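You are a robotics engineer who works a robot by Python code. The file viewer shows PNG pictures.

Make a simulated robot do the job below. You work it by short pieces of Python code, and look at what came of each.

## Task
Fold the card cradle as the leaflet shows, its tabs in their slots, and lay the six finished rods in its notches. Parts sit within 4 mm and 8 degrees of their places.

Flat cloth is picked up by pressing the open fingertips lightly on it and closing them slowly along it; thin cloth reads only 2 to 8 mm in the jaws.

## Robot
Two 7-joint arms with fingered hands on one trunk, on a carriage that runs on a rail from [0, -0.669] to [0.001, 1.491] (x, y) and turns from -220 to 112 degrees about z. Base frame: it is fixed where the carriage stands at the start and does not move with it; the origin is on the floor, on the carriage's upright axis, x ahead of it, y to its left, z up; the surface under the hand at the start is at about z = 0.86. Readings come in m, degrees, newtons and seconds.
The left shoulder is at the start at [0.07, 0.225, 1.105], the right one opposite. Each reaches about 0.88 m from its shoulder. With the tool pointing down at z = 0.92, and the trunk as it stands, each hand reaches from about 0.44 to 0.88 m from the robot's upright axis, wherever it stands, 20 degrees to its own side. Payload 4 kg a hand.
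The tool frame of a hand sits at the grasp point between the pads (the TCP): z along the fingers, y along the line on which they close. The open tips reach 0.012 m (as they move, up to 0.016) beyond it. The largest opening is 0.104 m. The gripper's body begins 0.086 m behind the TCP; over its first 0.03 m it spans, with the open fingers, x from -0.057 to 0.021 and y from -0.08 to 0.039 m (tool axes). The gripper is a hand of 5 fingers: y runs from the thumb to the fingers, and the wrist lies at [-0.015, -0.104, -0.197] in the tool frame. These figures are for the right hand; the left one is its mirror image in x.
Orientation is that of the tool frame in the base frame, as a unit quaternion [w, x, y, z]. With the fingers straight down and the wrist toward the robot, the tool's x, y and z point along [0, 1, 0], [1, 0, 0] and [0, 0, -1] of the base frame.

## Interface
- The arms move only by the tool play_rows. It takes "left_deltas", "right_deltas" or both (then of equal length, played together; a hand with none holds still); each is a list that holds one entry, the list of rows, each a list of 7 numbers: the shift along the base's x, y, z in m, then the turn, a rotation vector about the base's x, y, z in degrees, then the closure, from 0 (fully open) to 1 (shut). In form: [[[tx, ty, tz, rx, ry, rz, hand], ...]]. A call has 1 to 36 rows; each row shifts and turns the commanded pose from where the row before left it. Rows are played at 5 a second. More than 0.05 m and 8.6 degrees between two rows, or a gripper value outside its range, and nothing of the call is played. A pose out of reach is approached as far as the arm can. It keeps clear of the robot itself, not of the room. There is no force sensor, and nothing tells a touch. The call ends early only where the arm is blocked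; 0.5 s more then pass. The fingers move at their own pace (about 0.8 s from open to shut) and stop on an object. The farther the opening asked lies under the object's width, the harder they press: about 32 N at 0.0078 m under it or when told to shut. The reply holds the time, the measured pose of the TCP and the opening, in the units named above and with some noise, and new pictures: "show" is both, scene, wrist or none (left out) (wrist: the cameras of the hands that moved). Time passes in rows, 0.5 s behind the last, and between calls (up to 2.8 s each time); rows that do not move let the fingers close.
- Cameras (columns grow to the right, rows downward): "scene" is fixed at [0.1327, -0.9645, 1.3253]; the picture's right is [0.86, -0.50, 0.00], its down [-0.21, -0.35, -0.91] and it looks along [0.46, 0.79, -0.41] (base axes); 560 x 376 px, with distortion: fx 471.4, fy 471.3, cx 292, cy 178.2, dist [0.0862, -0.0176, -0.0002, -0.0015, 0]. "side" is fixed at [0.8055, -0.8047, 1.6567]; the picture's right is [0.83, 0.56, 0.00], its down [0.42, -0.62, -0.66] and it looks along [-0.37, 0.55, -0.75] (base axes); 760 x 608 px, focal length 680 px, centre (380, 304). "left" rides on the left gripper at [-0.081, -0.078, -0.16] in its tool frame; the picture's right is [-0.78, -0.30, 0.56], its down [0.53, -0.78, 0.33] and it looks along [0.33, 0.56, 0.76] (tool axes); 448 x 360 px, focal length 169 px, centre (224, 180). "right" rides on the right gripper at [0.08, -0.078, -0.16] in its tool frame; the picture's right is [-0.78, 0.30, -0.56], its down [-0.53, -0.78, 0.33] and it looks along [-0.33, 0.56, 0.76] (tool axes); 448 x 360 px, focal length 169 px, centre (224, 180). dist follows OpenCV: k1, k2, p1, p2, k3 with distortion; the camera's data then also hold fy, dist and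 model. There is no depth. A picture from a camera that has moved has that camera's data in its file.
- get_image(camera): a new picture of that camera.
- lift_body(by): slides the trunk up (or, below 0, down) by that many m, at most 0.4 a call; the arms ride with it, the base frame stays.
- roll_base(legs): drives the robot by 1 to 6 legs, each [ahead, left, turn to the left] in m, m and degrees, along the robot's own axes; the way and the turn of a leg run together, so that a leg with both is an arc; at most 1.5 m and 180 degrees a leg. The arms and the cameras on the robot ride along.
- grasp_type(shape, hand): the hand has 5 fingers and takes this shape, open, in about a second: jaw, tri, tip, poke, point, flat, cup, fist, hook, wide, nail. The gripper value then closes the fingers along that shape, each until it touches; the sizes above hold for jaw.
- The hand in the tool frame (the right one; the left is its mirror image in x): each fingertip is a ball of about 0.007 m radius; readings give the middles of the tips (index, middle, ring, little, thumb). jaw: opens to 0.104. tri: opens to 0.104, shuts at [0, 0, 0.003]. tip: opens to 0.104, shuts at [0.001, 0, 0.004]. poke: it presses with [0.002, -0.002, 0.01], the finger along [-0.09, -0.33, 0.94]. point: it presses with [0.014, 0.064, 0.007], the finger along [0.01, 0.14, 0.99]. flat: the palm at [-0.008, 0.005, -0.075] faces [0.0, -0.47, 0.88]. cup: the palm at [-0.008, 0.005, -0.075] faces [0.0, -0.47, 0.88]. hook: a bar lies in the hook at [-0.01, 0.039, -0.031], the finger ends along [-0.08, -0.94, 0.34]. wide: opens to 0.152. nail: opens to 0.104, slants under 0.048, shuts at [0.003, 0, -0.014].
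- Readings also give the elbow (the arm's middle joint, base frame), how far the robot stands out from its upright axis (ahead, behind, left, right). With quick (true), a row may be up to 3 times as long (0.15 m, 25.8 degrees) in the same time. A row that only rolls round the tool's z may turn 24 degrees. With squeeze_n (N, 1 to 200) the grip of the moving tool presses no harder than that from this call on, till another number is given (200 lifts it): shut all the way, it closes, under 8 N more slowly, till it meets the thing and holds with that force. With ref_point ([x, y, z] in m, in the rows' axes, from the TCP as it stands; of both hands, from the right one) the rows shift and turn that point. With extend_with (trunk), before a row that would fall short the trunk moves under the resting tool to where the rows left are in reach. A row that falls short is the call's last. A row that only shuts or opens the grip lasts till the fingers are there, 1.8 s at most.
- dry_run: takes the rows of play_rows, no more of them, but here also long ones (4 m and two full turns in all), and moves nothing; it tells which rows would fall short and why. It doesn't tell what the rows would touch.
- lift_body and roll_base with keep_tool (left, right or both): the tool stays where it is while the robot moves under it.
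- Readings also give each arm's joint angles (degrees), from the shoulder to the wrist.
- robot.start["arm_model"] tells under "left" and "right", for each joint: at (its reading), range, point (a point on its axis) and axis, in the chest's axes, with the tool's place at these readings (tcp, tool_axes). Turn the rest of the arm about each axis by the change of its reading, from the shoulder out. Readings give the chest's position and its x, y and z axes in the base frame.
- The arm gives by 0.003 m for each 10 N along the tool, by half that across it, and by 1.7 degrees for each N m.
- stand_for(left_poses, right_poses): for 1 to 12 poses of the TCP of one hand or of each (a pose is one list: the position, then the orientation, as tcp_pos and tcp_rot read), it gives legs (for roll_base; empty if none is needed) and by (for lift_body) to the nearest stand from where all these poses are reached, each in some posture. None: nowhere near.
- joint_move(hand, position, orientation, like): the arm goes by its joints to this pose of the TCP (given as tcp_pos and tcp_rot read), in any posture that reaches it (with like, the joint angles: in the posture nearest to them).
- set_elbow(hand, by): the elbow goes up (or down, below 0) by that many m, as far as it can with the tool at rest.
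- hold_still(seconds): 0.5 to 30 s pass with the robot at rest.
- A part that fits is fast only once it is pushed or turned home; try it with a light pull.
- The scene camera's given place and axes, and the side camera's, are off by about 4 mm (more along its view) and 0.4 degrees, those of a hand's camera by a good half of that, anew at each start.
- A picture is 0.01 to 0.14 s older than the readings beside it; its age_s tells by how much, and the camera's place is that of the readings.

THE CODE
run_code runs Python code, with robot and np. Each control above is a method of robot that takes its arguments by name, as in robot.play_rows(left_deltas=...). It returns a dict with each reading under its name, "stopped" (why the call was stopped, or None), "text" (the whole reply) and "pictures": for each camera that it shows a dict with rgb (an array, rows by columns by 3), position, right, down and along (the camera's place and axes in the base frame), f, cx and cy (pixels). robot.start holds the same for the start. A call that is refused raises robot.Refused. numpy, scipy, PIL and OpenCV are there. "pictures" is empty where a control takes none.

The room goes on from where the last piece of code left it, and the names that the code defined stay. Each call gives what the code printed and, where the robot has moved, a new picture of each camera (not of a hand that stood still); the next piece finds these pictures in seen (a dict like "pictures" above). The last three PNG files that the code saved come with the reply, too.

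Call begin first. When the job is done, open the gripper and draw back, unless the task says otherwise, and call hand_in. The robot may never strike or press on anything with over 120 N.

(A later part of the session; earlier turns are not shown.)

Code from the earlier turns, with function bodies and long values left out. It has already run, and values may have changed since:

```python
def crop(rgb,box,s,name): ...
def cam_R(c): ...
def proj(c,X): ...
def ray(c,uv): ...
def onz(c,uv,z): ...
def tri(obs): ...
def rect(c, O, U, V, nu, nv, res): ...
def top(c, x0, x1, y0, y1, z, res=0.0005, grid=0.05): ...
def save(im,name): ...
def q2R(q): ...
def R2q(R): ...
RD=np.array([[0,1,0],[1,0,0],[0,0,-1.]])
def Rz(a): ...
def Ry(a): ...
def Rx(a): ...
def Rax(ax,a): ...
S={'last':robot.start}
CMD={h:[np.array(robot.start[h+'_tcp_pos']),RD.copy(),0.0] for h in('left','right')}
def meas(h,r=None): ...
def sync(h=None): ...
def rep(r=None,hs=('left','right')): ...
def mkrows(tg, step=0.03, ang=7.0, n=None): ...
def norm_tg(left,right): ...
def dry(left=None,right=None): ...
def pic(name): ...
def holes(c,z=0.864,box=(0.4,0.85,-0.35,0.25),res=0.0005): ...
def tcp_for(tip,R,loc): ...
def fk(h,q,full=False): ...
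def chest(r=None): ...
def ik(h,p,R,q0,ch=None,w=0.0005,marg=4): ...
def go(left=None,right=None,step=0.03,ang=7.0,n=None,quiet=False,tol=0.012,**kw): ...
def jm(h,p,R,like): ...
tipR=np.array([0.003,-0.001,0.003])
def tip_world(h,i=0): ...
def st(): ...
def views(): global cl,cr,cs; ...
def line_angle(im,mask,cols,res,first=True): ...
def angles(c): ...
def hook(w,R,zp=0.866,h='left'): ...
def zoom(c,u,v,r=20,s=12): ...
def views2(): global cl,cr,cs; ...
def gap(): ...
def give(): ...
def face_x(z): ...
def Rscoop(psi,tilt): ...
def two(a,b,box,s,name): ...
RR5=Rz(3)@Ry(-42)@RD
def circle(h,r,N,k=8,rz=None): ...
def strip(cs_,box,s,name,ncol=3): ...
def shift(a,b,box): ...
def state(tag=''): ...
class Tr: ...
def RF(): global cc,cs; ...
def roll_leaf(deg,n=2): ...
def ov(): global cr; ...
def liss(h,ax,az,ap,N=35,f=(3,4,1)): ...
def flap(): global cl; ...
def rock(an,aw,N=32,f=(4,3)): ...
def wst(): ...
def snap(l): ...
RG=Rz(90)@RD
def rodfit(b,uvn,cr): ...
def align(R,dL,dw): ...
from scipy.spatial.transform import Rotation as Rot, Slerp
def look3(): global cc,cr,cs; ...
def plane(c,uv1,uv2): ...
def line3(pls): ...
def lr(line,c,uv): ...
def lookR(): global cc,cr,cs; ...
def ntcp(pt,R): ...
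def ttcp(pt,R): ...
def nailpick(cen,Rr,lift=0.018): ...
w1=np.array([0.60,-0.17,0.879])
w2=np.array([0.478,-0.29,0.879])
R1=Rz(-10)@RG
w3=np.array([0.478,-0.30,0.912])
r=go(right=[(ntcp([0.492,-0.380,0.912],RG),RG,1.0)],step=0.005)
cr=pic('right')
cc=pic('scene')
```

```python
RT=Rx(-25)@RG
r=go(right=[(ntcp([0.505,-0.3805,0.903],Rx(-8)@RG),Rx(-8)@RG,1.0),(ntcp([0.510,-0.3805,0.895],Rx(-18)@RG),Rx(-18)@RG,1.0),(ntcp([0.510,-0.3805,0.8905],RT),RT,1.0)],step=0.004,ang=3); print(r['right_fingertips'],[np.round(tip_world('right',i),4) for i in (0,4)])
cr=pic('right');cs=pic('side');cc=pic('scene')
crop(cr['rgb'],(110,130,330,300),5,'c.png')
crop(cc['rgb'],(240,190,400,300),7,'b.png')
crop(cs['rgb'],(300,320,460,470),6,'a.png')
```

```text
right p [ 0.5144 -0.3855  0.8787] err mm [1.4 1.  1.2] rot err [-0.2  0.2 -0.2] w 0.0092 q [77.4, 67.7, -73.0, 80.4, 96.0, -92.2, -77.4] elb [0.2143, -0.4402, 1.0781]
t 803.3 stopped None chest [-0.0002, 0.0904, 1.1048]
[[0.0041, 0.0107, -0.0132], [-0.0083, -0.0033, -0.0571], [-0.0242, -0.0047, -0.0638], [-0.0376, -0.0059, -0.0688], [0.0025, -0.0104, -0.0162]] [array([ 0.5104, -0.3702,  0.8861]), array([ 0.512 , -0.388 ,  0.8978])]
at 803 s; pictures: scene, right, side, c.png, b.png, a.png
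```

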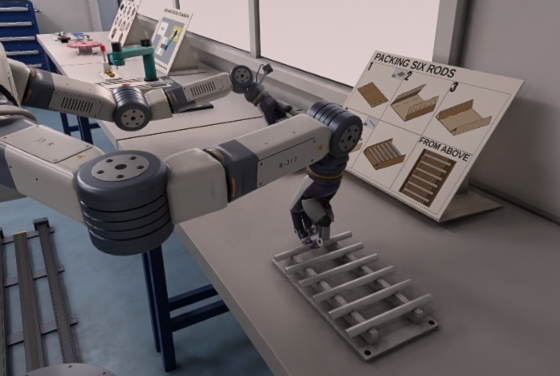

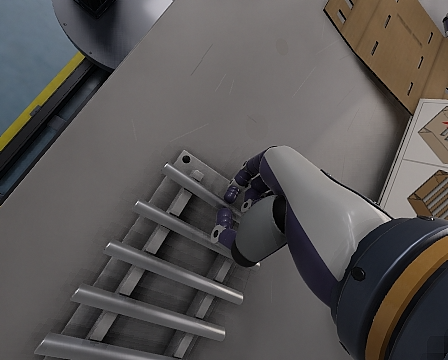

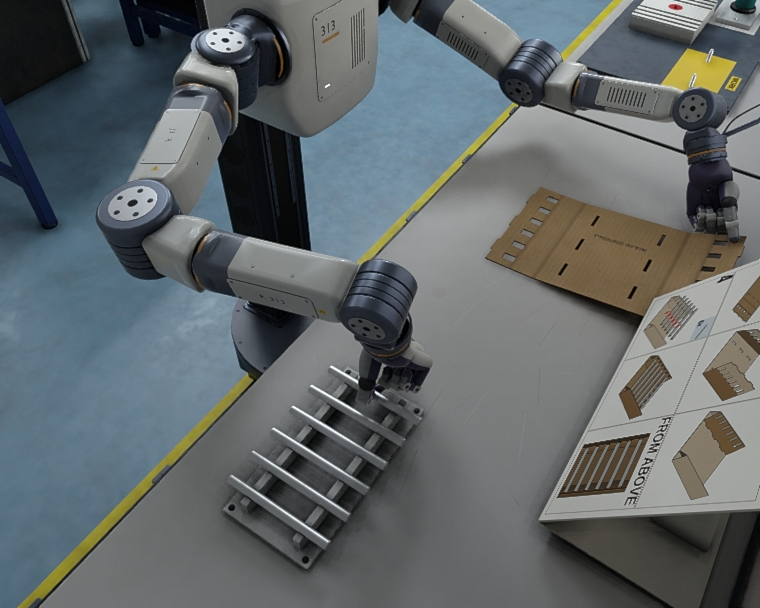

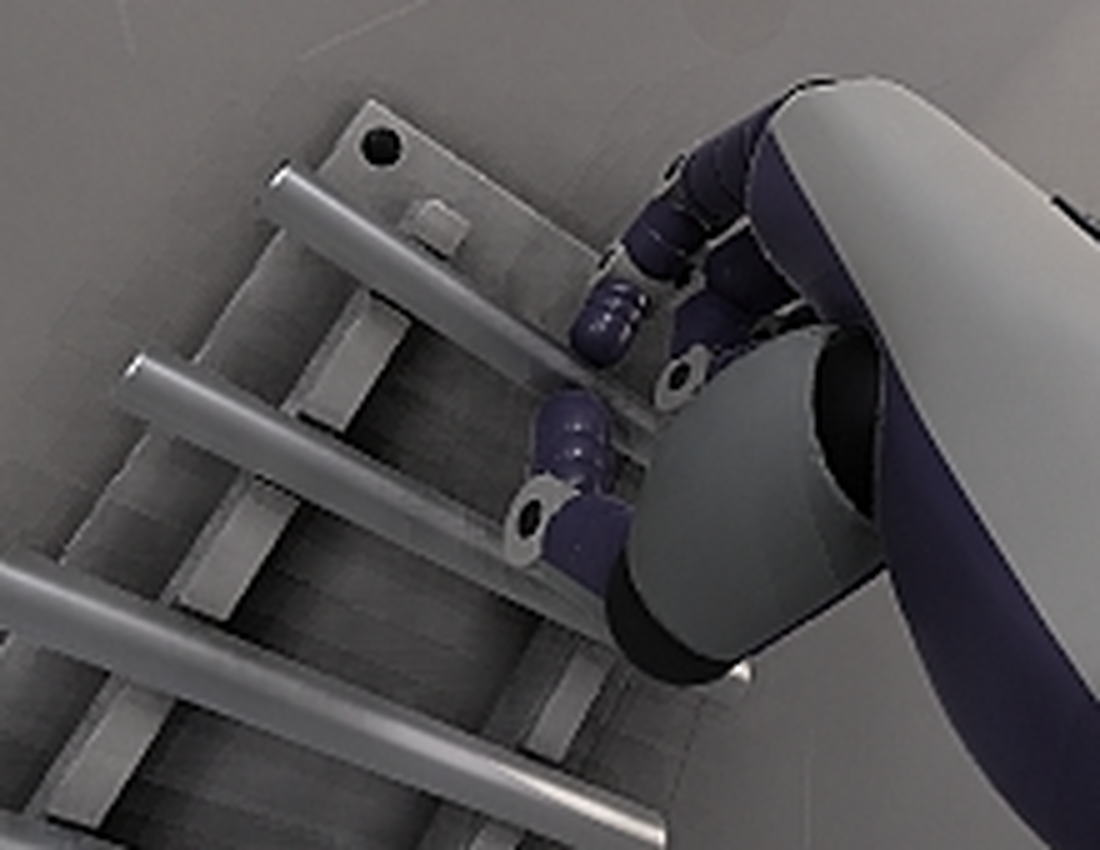

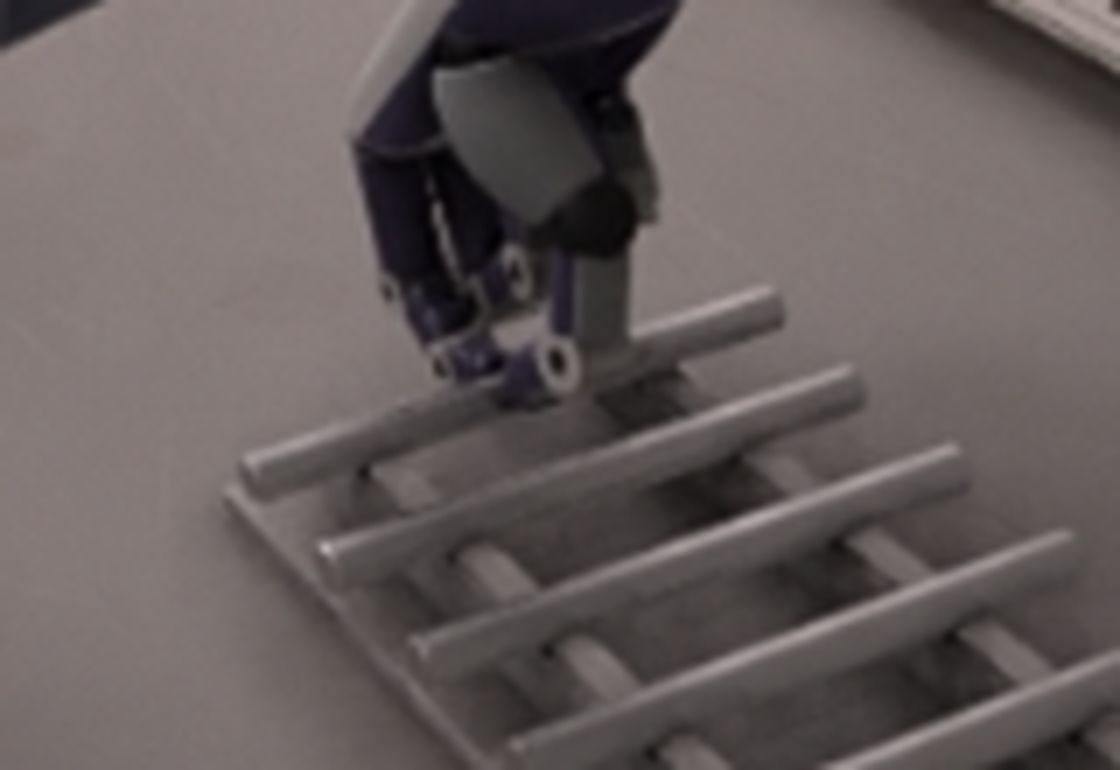

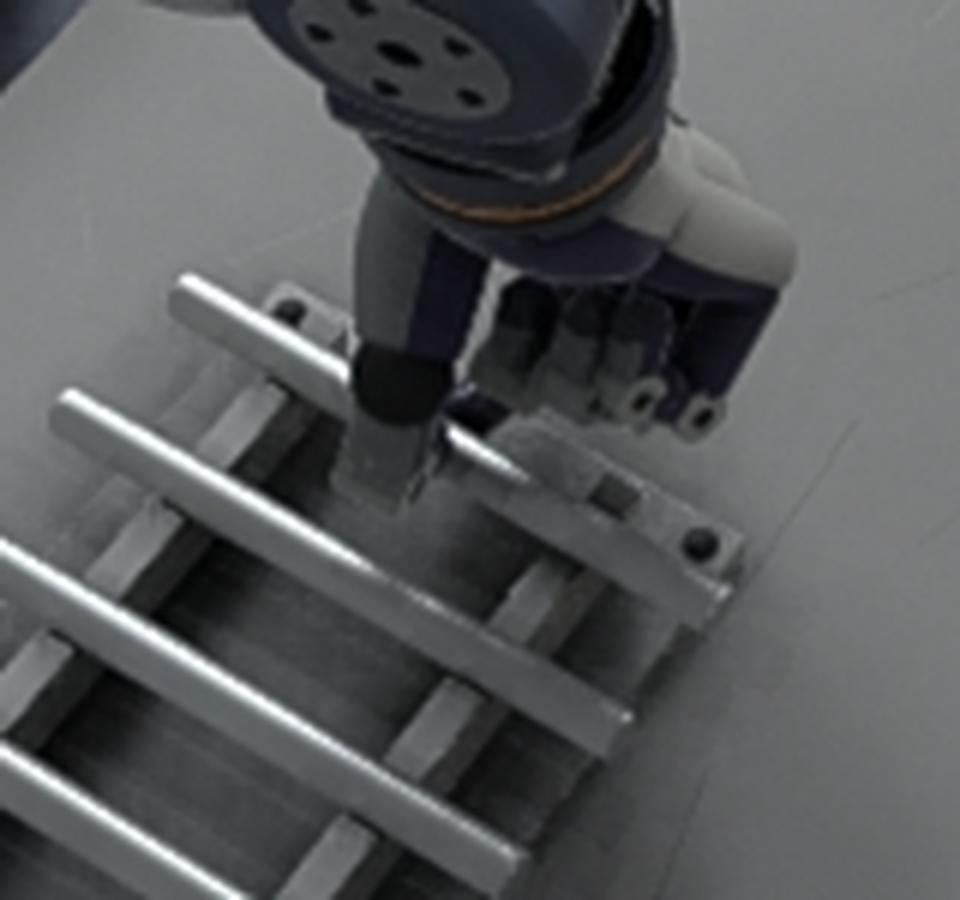

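```python
r=go(right=[(ntcp([0.510,-0.3805,0.8895],RT),RT,1.0)],step=0.004,quiet=True)
r=go(right=[(ntcp([0.510,-0.3805,0.8895],RT),RT,0.8)],n=2); print(r['right_fingertips'])
if r['right_gripper_width']>0.016:
    r=go(right=[(ntcp([0.510,-0.378,0.91],RT),RT,0.8),(ntcp([0.53,-0.33,0.99],RT),RT,0.8)],step=0.015)
cs=pic('side');cc=pic('scene')
crop(cs['rgb'],(200,320,460,580),4,'a.png')
```

```text
right p [ 0.5148 -0.3876  0.8754] err mm [ 1.8 -1.1 -1.1] rot err [-0.2  0.3 -0.2] w 0.0208 q [77.0, 67.8, -73.1, 80.2, 96.0, -91.7, -77.7] elb [0.2122, -0.4479, 1.0804]
t 805.2 stopped None chest [0.0005, 0.0893, 1.1051]
[[0.0032, 0.0181, -0.014], [-0.0096, -0.0044, -0.0477], [-0.0253, -0.0057, -0.0576], [-0.037, -0.006, -0.065], [0.0021, -0.0185, -0.0149]]
right p [ 0.5347 -0.3367  0.976 ] err mm [ 1.7 -0.7 -1. ] rot err [-0.2  0.3 -0.2] w 0.0208 q [86.6, 60.5, -68.5, 79.4, 96.4, -104.1, -68.7] elb [0.2547, -0.4225, 1.1018]
t 807.4 stopped None chest [0.0005, 0.0895, 1.1051]
at 807 s; pictures: scene, right, side, a.png
```

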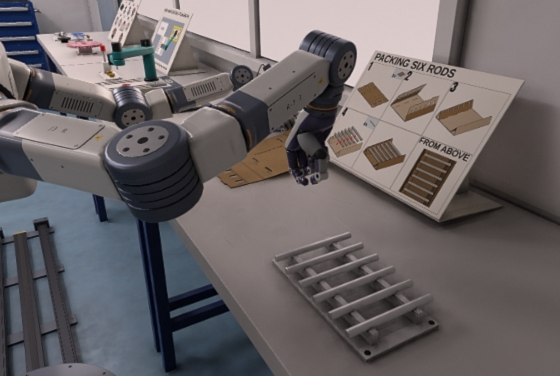

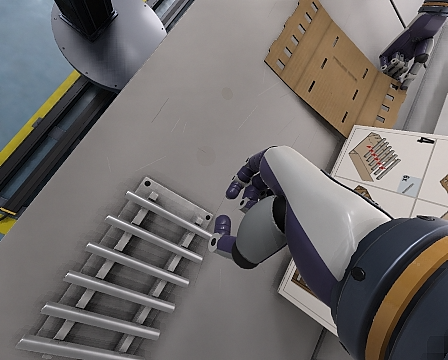

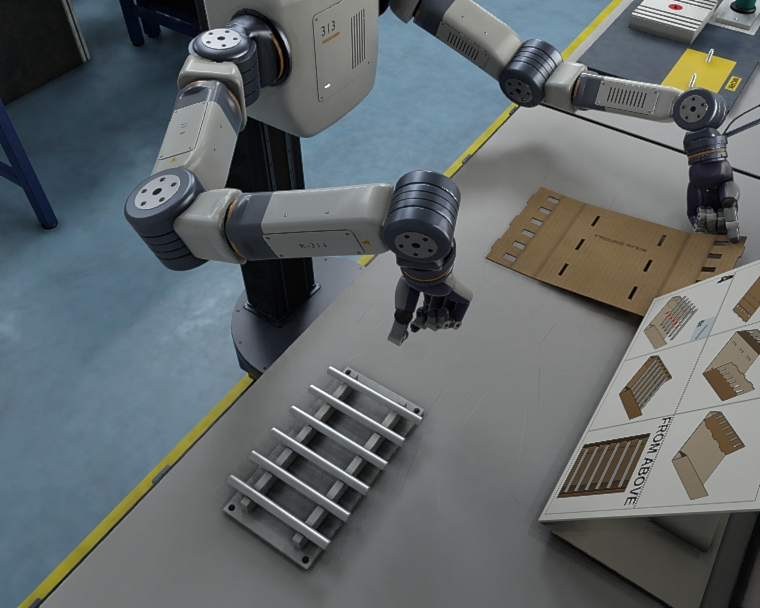

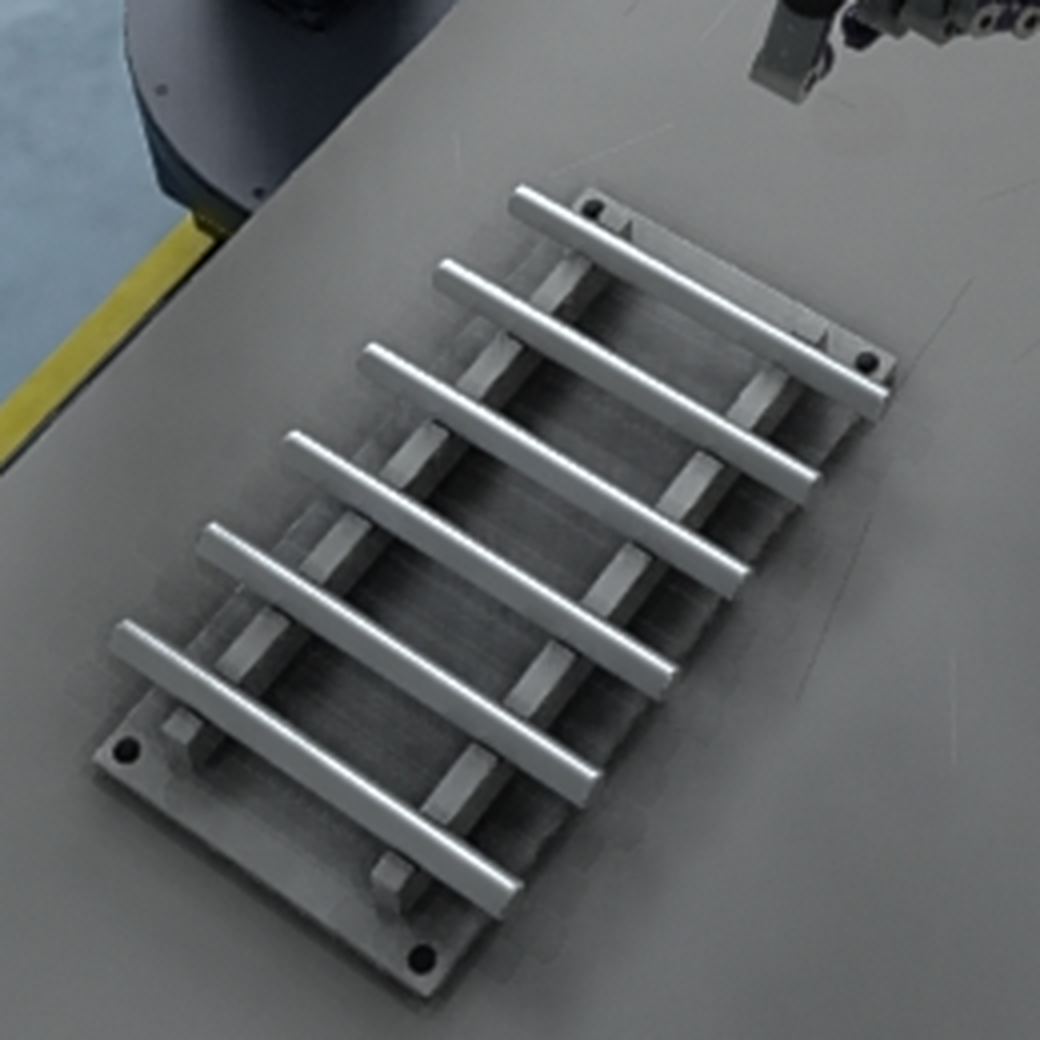

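```python
r=robot.grasp_type(shape='poke',hand='right'); S['last']=r; CMD['right'][2]=0.0
print(r['right_fingertips'], tipR)
print('RF',RF())
r=go(right=[(np.array([0.62,-0.15,1.0]),Slerp([0,1],Rot.from_matrix([RT,RR5]))(0.6).as_matrix(),0.0),(np.array([0.76,0.03,0.97]),RR5,0.0)],step=0.03,ang=7,squeeze_n=200)
print(r['right_fingertips'],r['left_fingertips'],r['left_gripper_width'])
cr=pic('right');cs=pic('side');cc=pic('scene')
crop(cr['rgb'],(100,130,340,350),5,'c.png')
crop(cs['rgb'],(620,200,760,340),7,'a.png')
crop(cc['rgb'],(270,90,380,180),10,'b.png')
```

```text
[[0.0023, 0.0057, 0.0055], [-0.0085, -0.0043, -0.0456], [-0.0252, -0.0068, -0.0526], [-0.0381, -0.0092, -0.0552], [0.0094, 0.0007, -0.0388]] [ 0.003 -0.001  0.003]
RF [ 0.7705 -0.4176  0.8848]
right p [0.7615 0.0291 0.9686] err mm [ 1.5 -0.9 -1.4] rot err [ 0.   0.2 -0.1] w 0.0 q [64.4, 21.9, -62.4, 87.0, -2.1, -58.5, 65.0] elb [0.3611, -0.246, 0.9716]
t 813.2 stopped None chest [-0.0012, 0.0899, 1.1031]
[[0.002, 0.0005, 0.0027], [-0.009, -0.005, -0.0471], [-0.0245, -0.007, -0.0547], [-0.0379, -0.009, -0.0606], [0.0058, -0.003, -0.0416]] [[-0.002, 0.0062, 0.0016], [0.0076, -0.0023, -0.0583], [0.0257, -0.0038, -0.0658], [0.0364, -0.0058, -0.0694], [-0.0015, -0.0056, 0.0007]] 0.0078
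at 813 s; pictures: scene, right, side, c.png, a.png, b.png
```

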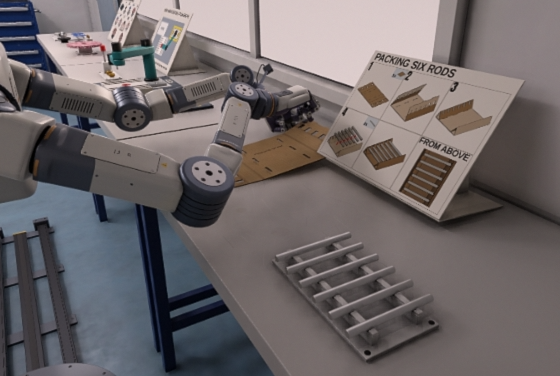

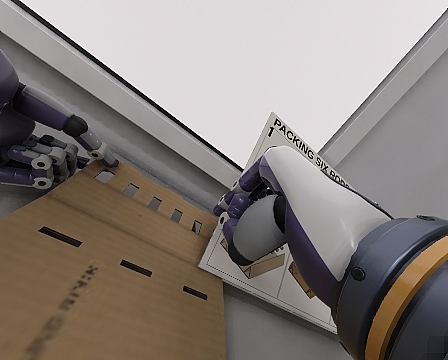

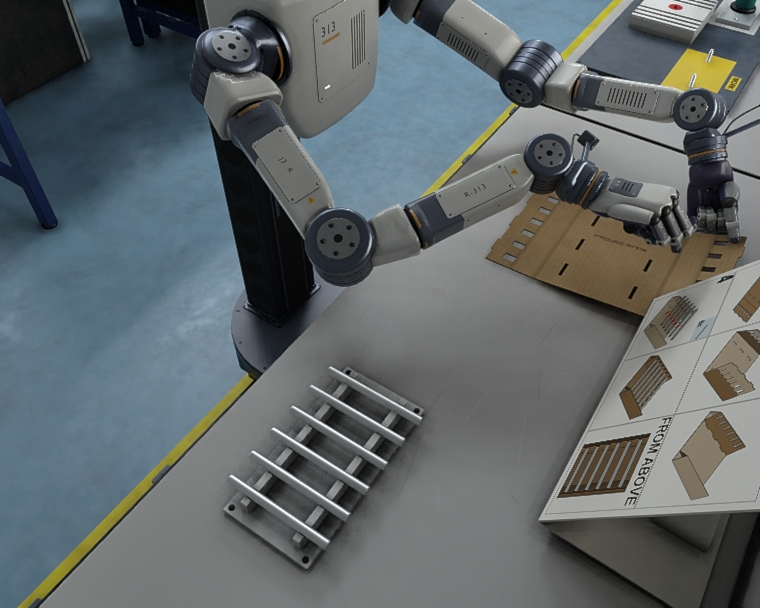

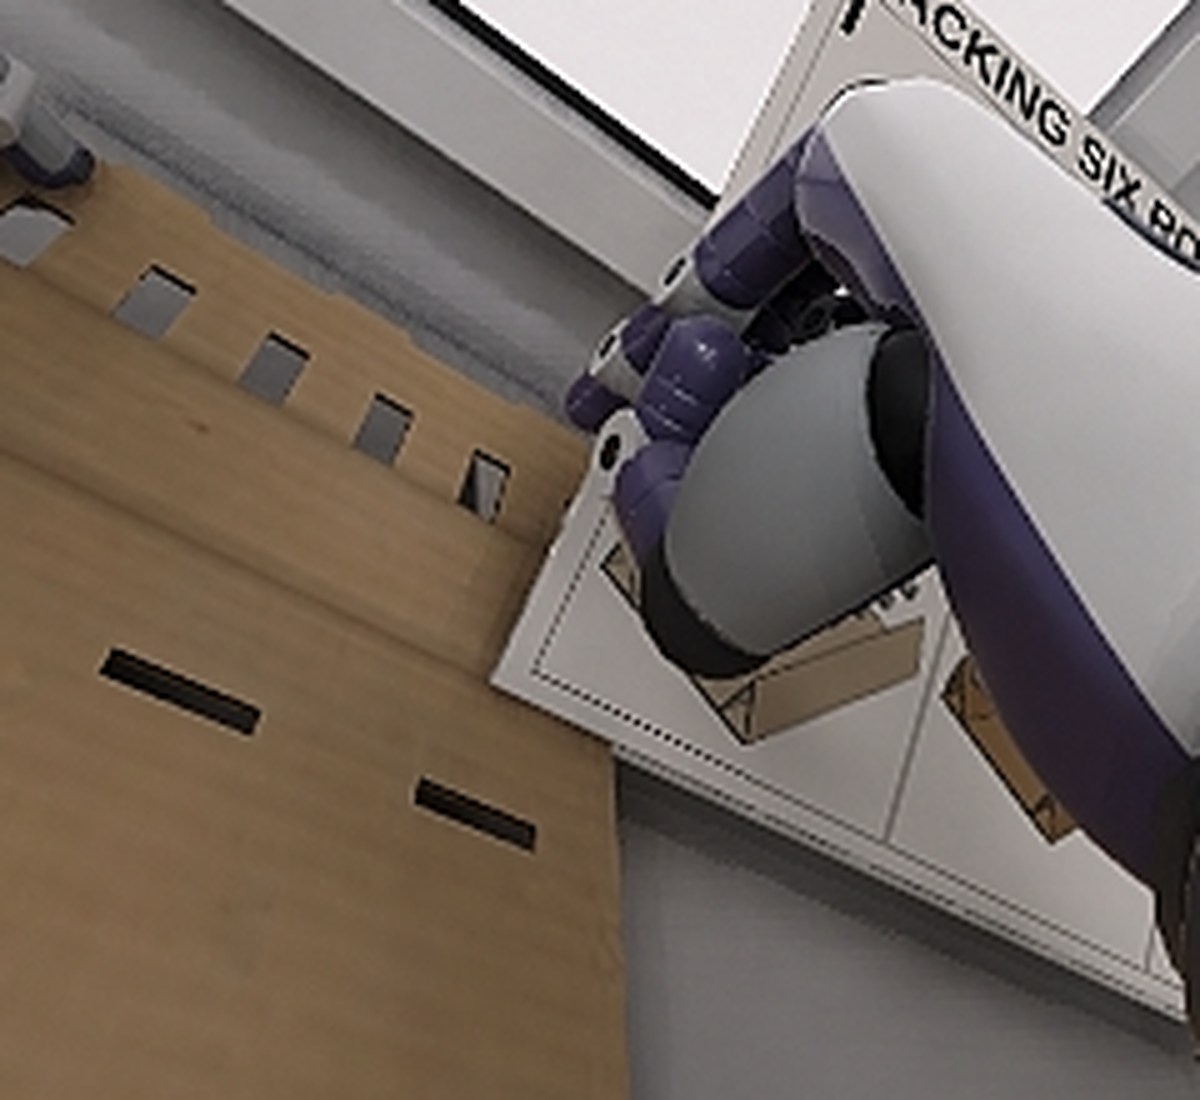

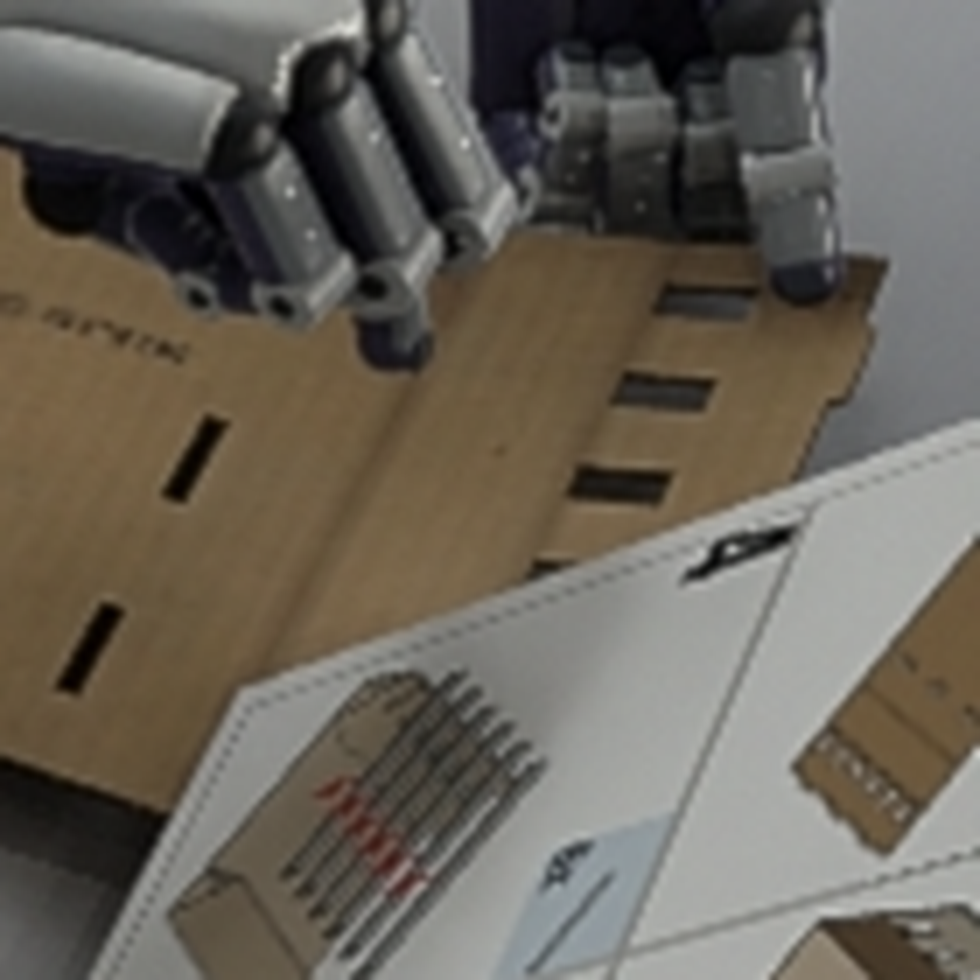

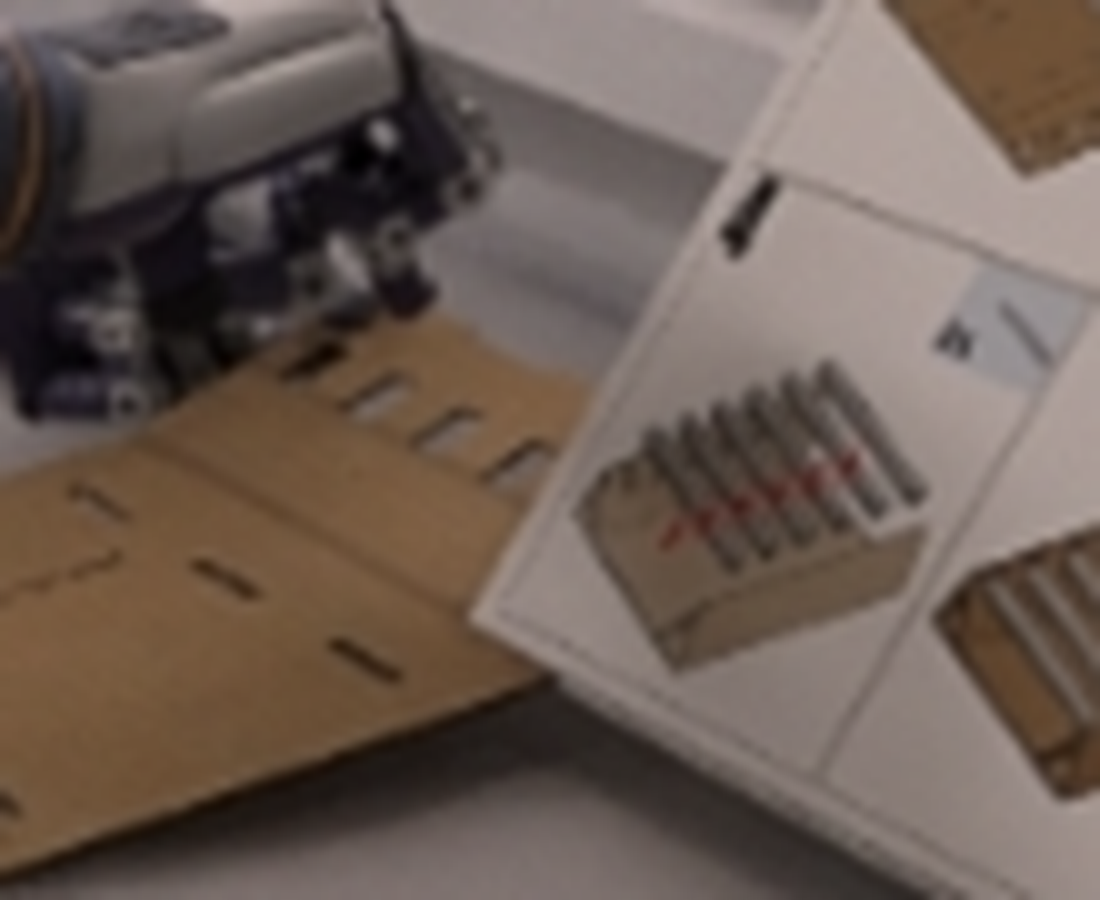

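```python
Cc,rc=tri([(cs,(654.3,298.3)),(cc,(317,152)),(cr,(198.4,266.8))]);print('C',np.round(Cc,4),np.round(rc,2))
K4,rk=tri([(cs,(620+822/7,200+480/7)),(cc,(270+752/10,90+170/10))]);print('K',np.round(K4,4),np.round(rk,2))
ue=(K4-Cc)/np.linalg.norm(K4-Cc); rf=RF(); de=(Cc-rf)/np.linalg.norm(Cc-rf); nb=np.cross(de,ue); nb/=np.linalg.norm(nb); print(ue,de,nb)
def ptcp(tp,R): return np.array(tp)-R@np.array([0.002,0,0.003])
tp0=Cc+0.055*ue+0.005*nb+0.0075*de   # tip centre at touch
RH=Ry(-35)@RD
r=go(right=[(ptcp(tp0+0.03*de+np.array([-0.02,0,0.02]),RH),RH,0.0),(ptcp(tp0+0.012*de,RH),RH,0.0)],step=0.015)
print(np.round(tip_world('right',0),4),np.round(tp0,4))
look3()
crop(cr['rgb'],(160,150,320,300),6,'c.png')
print(RF())
```

```text
C [0.7676 0.001  0.8842] [[-0.2  1.5]
 [-0.5 -0.7]
 [-0.2  0. ]]
K [8.496e-01 3.000e-04 9.941e-01] [[ 0.1  2.8]
 [-1.  -1.1]]
[ 0.59785652 -0.00551356  0.80158417] [-0.00700598  0.9999739  -0.00176254] [ 0.80160305  0.00456242 -0.59783922]
right p [0.8036 0.0184 0.9268] err mm [ 1.   0.2 -0.9] rot err [0.1 0.3 0.3] w 0.0 q [66.5, 16.9, -63.0, 71.7, 3.7, -54.1, 62.1] elb [0.3799, -0.2188, 0.9785]
t 814.9 stopped None chest [-0.0007, 0.0898, 1.1052]
[0.8055 0.0204 0.9249] [0.8044 0.0082 0.9252]
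[ 0.7705 -0.4178  0.8851]
at 815 s; pictures: scene, right, side, a.png, b.png, c.png
```

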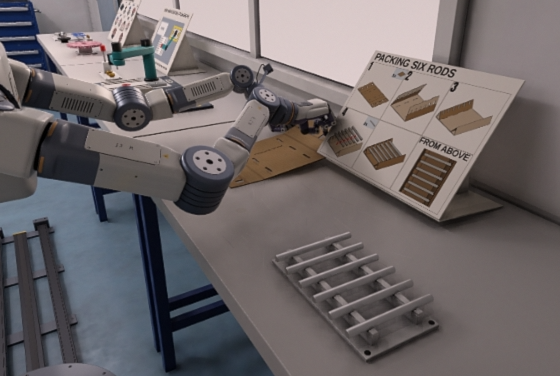

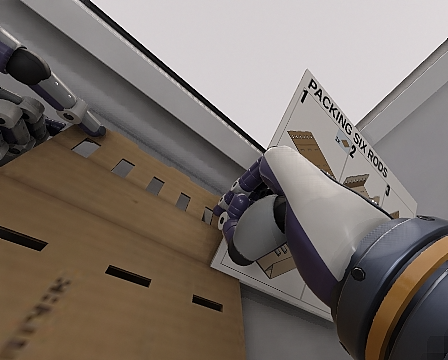

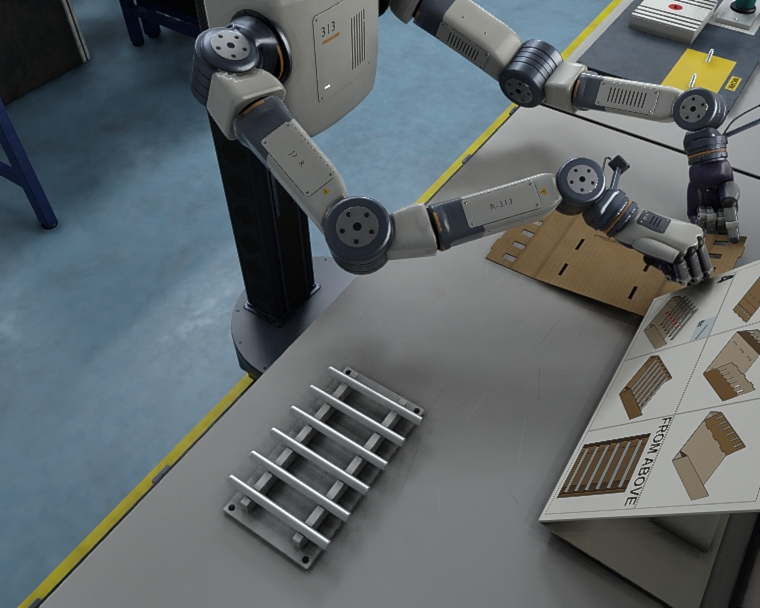

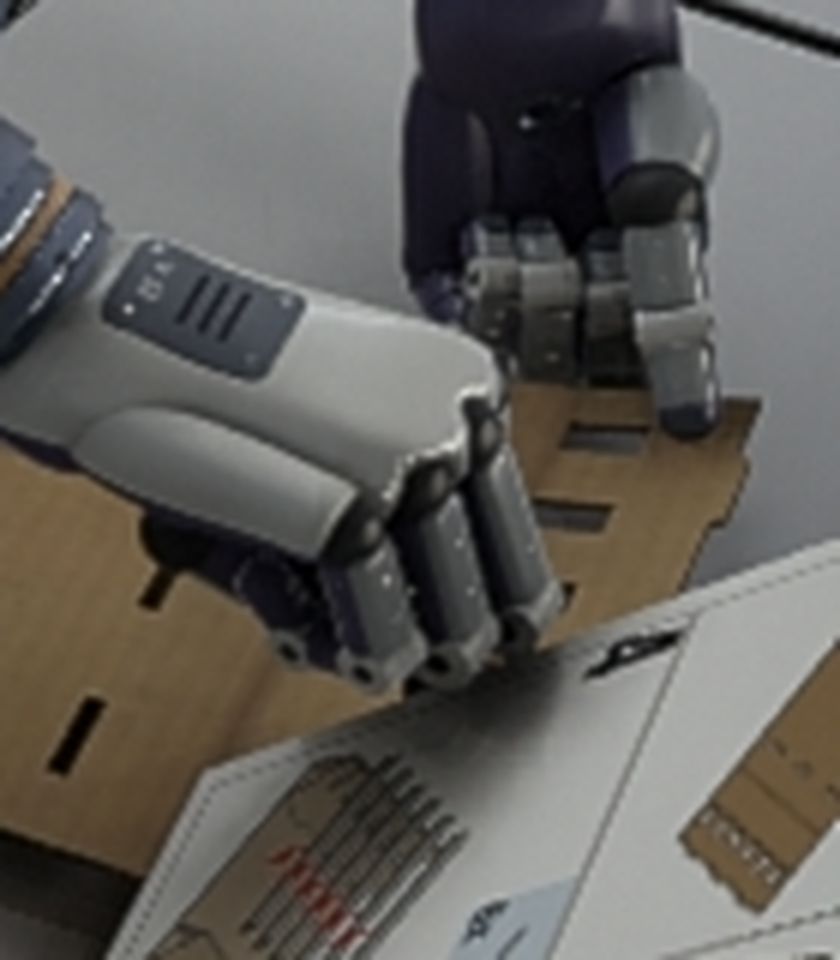

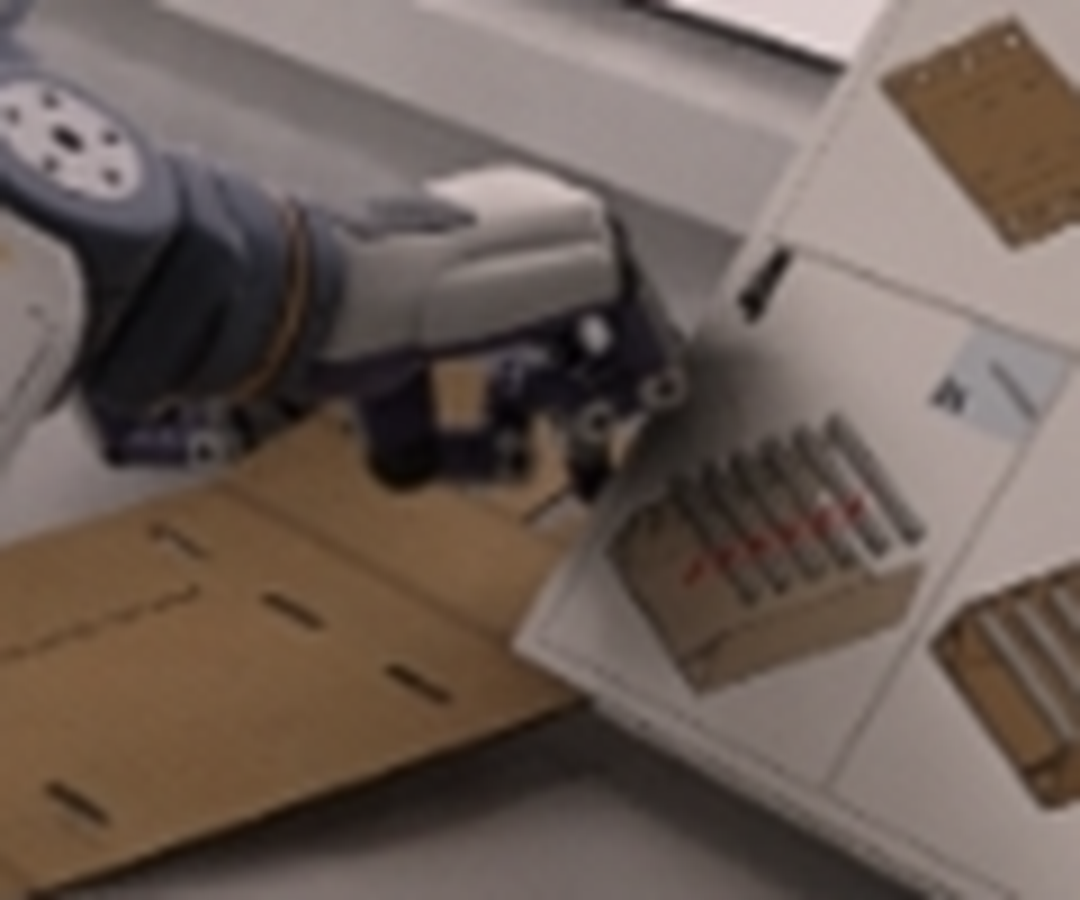

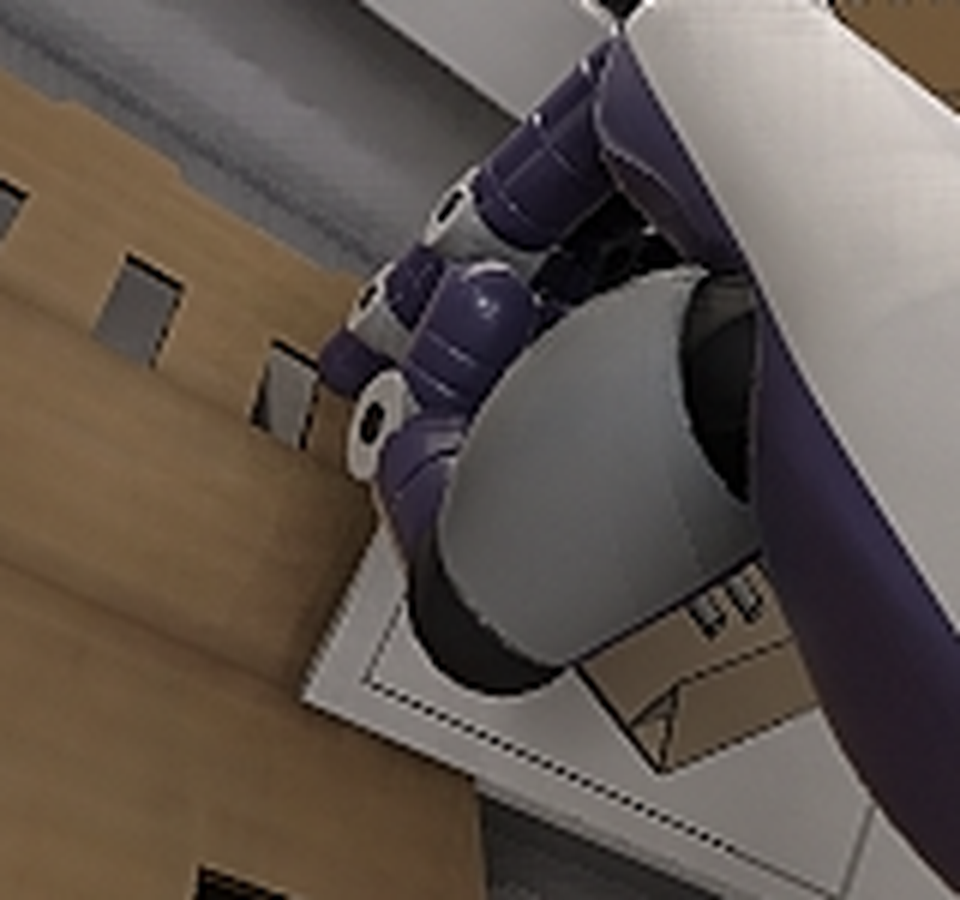

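```python
RH=Ry(-47)@RD
def rh(d): return (ptcp(tp0+d*de,RH),RH,0.0)
r=go(right=[rh(0.025)],step=0.015,ang=5,quiet=True)
cr0=pic('right'); rf0=RF(); cs0,cc0=cs,cc; print('RF0',rf0,give())
def taps(n,back,over,quick=False,dwell=1,rest=1):
    rows=[]
    v=-(back+over)*de
    for k in range(n):
        rows.append(list(v)+[0,0,0,0.0])
        for j in range(dwell): rows.append([0]*6+[0.0])
        rows.append(list(-v)+[0,0,0,0.0])
        for j in range(rest): rows.append([0]*6+[0.0])
    kw={'quick':True} if quick else {}
    r=robot.play_rows(right_deltas=[rows],**kw); S['last']=r
    if r['stopped']: print('STOP',r['text'])
    return r
r=go(right=[rh(0.002)],step=0.012,quiet=True); print('near',RF(),give())
r=go(right=[rh(-0.004)],step=0.003,quiet=True); print('touch',RF(),give())
r=go(right=[rh(0.025)],step=0.03,quiet=True); print('back',RF(),give())
r=taps(8,0.025,0.008); print('taps',RF(),give(),r['time_s'])
cr=pic('right')
two(cr0,cr,(150,220,270,330),5,'c.png')
two(cc0,cc,(285,120,345,175),10,'b.png')
```

```text
RF0 [ 0.7705 -0.4178  0.8849] (np.float64(-0.6), array([-0.6, -0.6, -0.5]), array([ 1.7, -0. , -3.4]))
near [ 0.7705 -0.4178  0.8848] (np.float64(0.3), array([-0.7, -0.6, -0.2]), array([ 1.1, -0.9, -2.8]))
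touch [ 0.7732 -0.4201  0.8918] (np.float64(-3.7), array([-0.2, -1.8,  0.1]), array([ 1.9,  1.9, -1.4]))
back [ 0.7761 -0.4181  0.8867] (np.float64(-0.1), array([-0.7, -0.1, -0.3]), array([ 1.5, -0. , -2.3]))
taps [ 0.7832 -0.4195  0.886 ] (np.float64(0.7), array([-0.9, -0.4,  0.2]), array([ 1.9, -1.1, -1.8])) 825.5
at 826 s; pictures: scene, right, side, c.png, b.png
```

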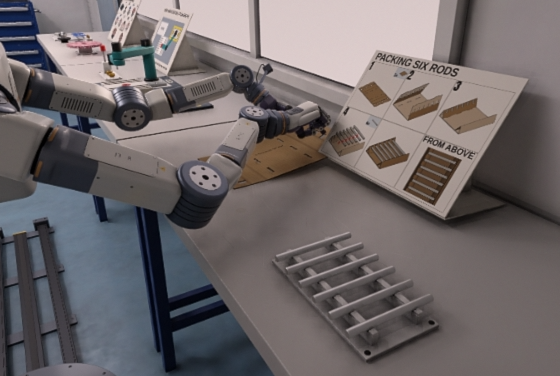

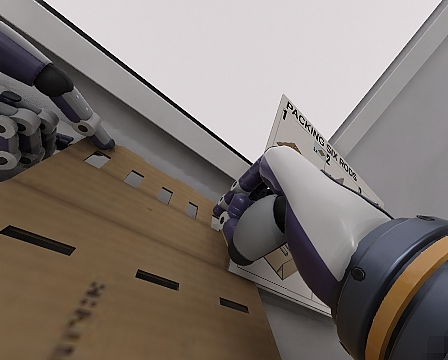

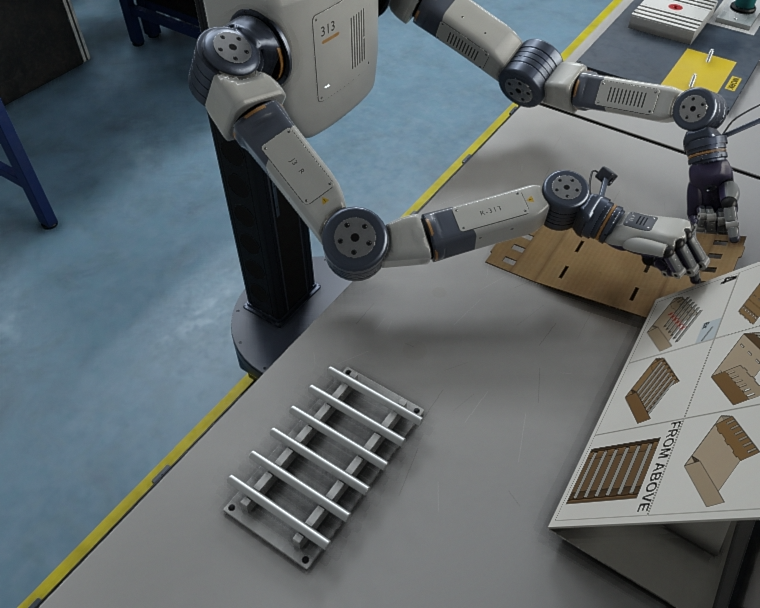

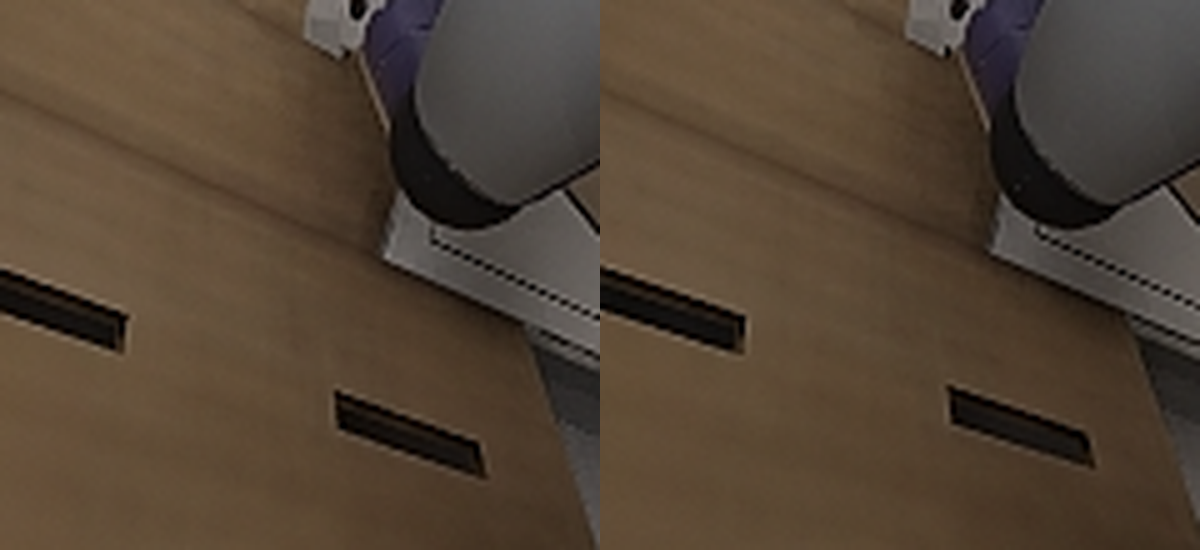

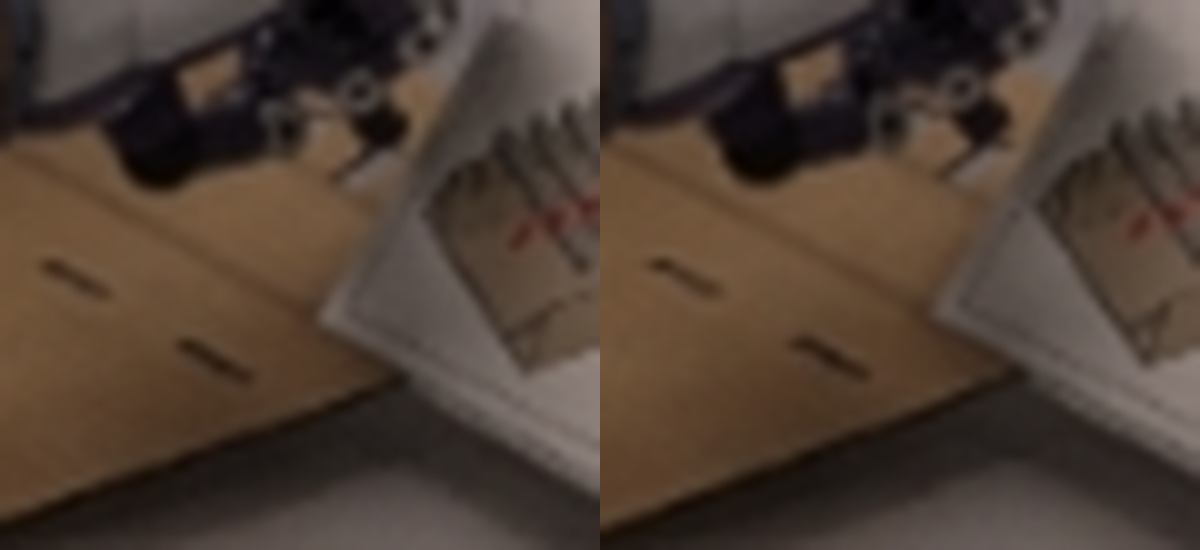

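```python
def onpl(c,uv,P0,n):
    o=np.array(c['position']); d=np.array(ray(c,uv)); return o+d*((P0-o)@n)/(d@n)
npl=np.array([-0.125,0,1]); 
def Lm(c,Cu,s3a,s3b,s2b,Ku=None):
    # choose plane height so that slot pitch (s2b->s3b) is 0.071
    P0=np.array([0.768,0,0.884])
    for k in range(3):
        a=onpl(c,s2b,P0,npl); b=onpl(c,s3b,P0,npl); o=np.array(c['position'])
        sc=0.071/np.linalg.norm(a-b); P0=o+(P0-o)*sc
    d=(a-b)/np.linalg.norm(a-b); Cp=onpl(c,Cu,P0,npl)
    out=[(Cp-b)@d,(Cp-onpl(c,s3a,P0,npl))@d]
    if Ku is not None: out.append((Cp-onpl(c,Ku,P0,npl))@d)
    return np.round(np.array(out)*1000,1),np.round(Cp,4)
f=lambda x,y:(150+x/5,220+y/5)
print(Lm(cr0,f(386,256),f(335,391),f(482,443),f(128,314),f(524,324)))
print(Lm(cr,f(393,251),f(347,385),f(490,431),f(145,314),f(524,314)))
two(cr0,cr,(205,255,265,320),10,'c.png')
```

```text
(array([ 15.8, -16.9,  38.3]), array([0.7677, 0.0013, 0.885 ]))
(array([ 15.6, -17.1,  37. ]), array([ 7.683e-01, -4.000e-04,  8.859e-01]))
at 826 s; pictures: c.png
```

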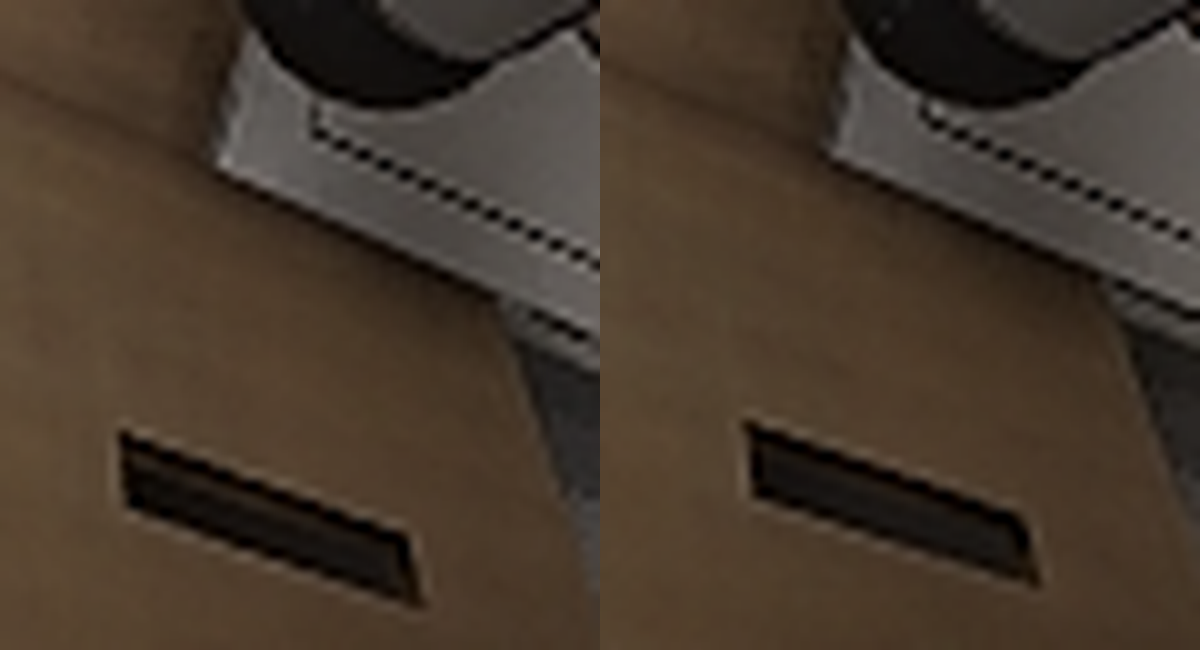

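```python
import cv2
def gray(c): return cv2.cvtColor(c['rgb'],cv2.COLOR_RGB2GRAY).astype(np.float32)
class T2:
    def __init__(s,c,uv,r=7,k=4):
        s.k=k; s.r=r; s.uv=np.array(uv,float)
        s.t=s.patch(gray(c),s.uv,r)
    def patch(s,g,uv,r):
        k=s.k; n=2*r*k+1
        M=np.array([[1/k,0,uv[0]-0.5-r],[0,1/k,uv[1]-0.5-r]],np.float32)
        return cv2.warpAffine(g,M,(n,n),flags=cv2.INTER_CUBIC|cv2.WARP_INVERSE_MAP,borderMode=cv2.BORDER_REPLICATE)
    def __call__(s,c,R=10):
        im=s.patch(gray(c),s.uv,s.r+R); m=cv2.matchTemplate(im,s.t,cv2.TM_CCOEFF_NORMED)
        _,v,_,l=cv2.minMaxLoc(m); s.uv=s.uv+np.array(l)/s.k-R; s.v=v
        return s.uv.copy()
r=go(right=[rh(0.036)],step=0.015,quiet=True)
cr=pic('right'); crop(cr['rgb'],(170,245,280,335),10,'c.png')
print(RF())
```

```text
[ 0.7833 -0.4198  0.8857]
at 826 s; pictures: scene, right, side, c.png
```

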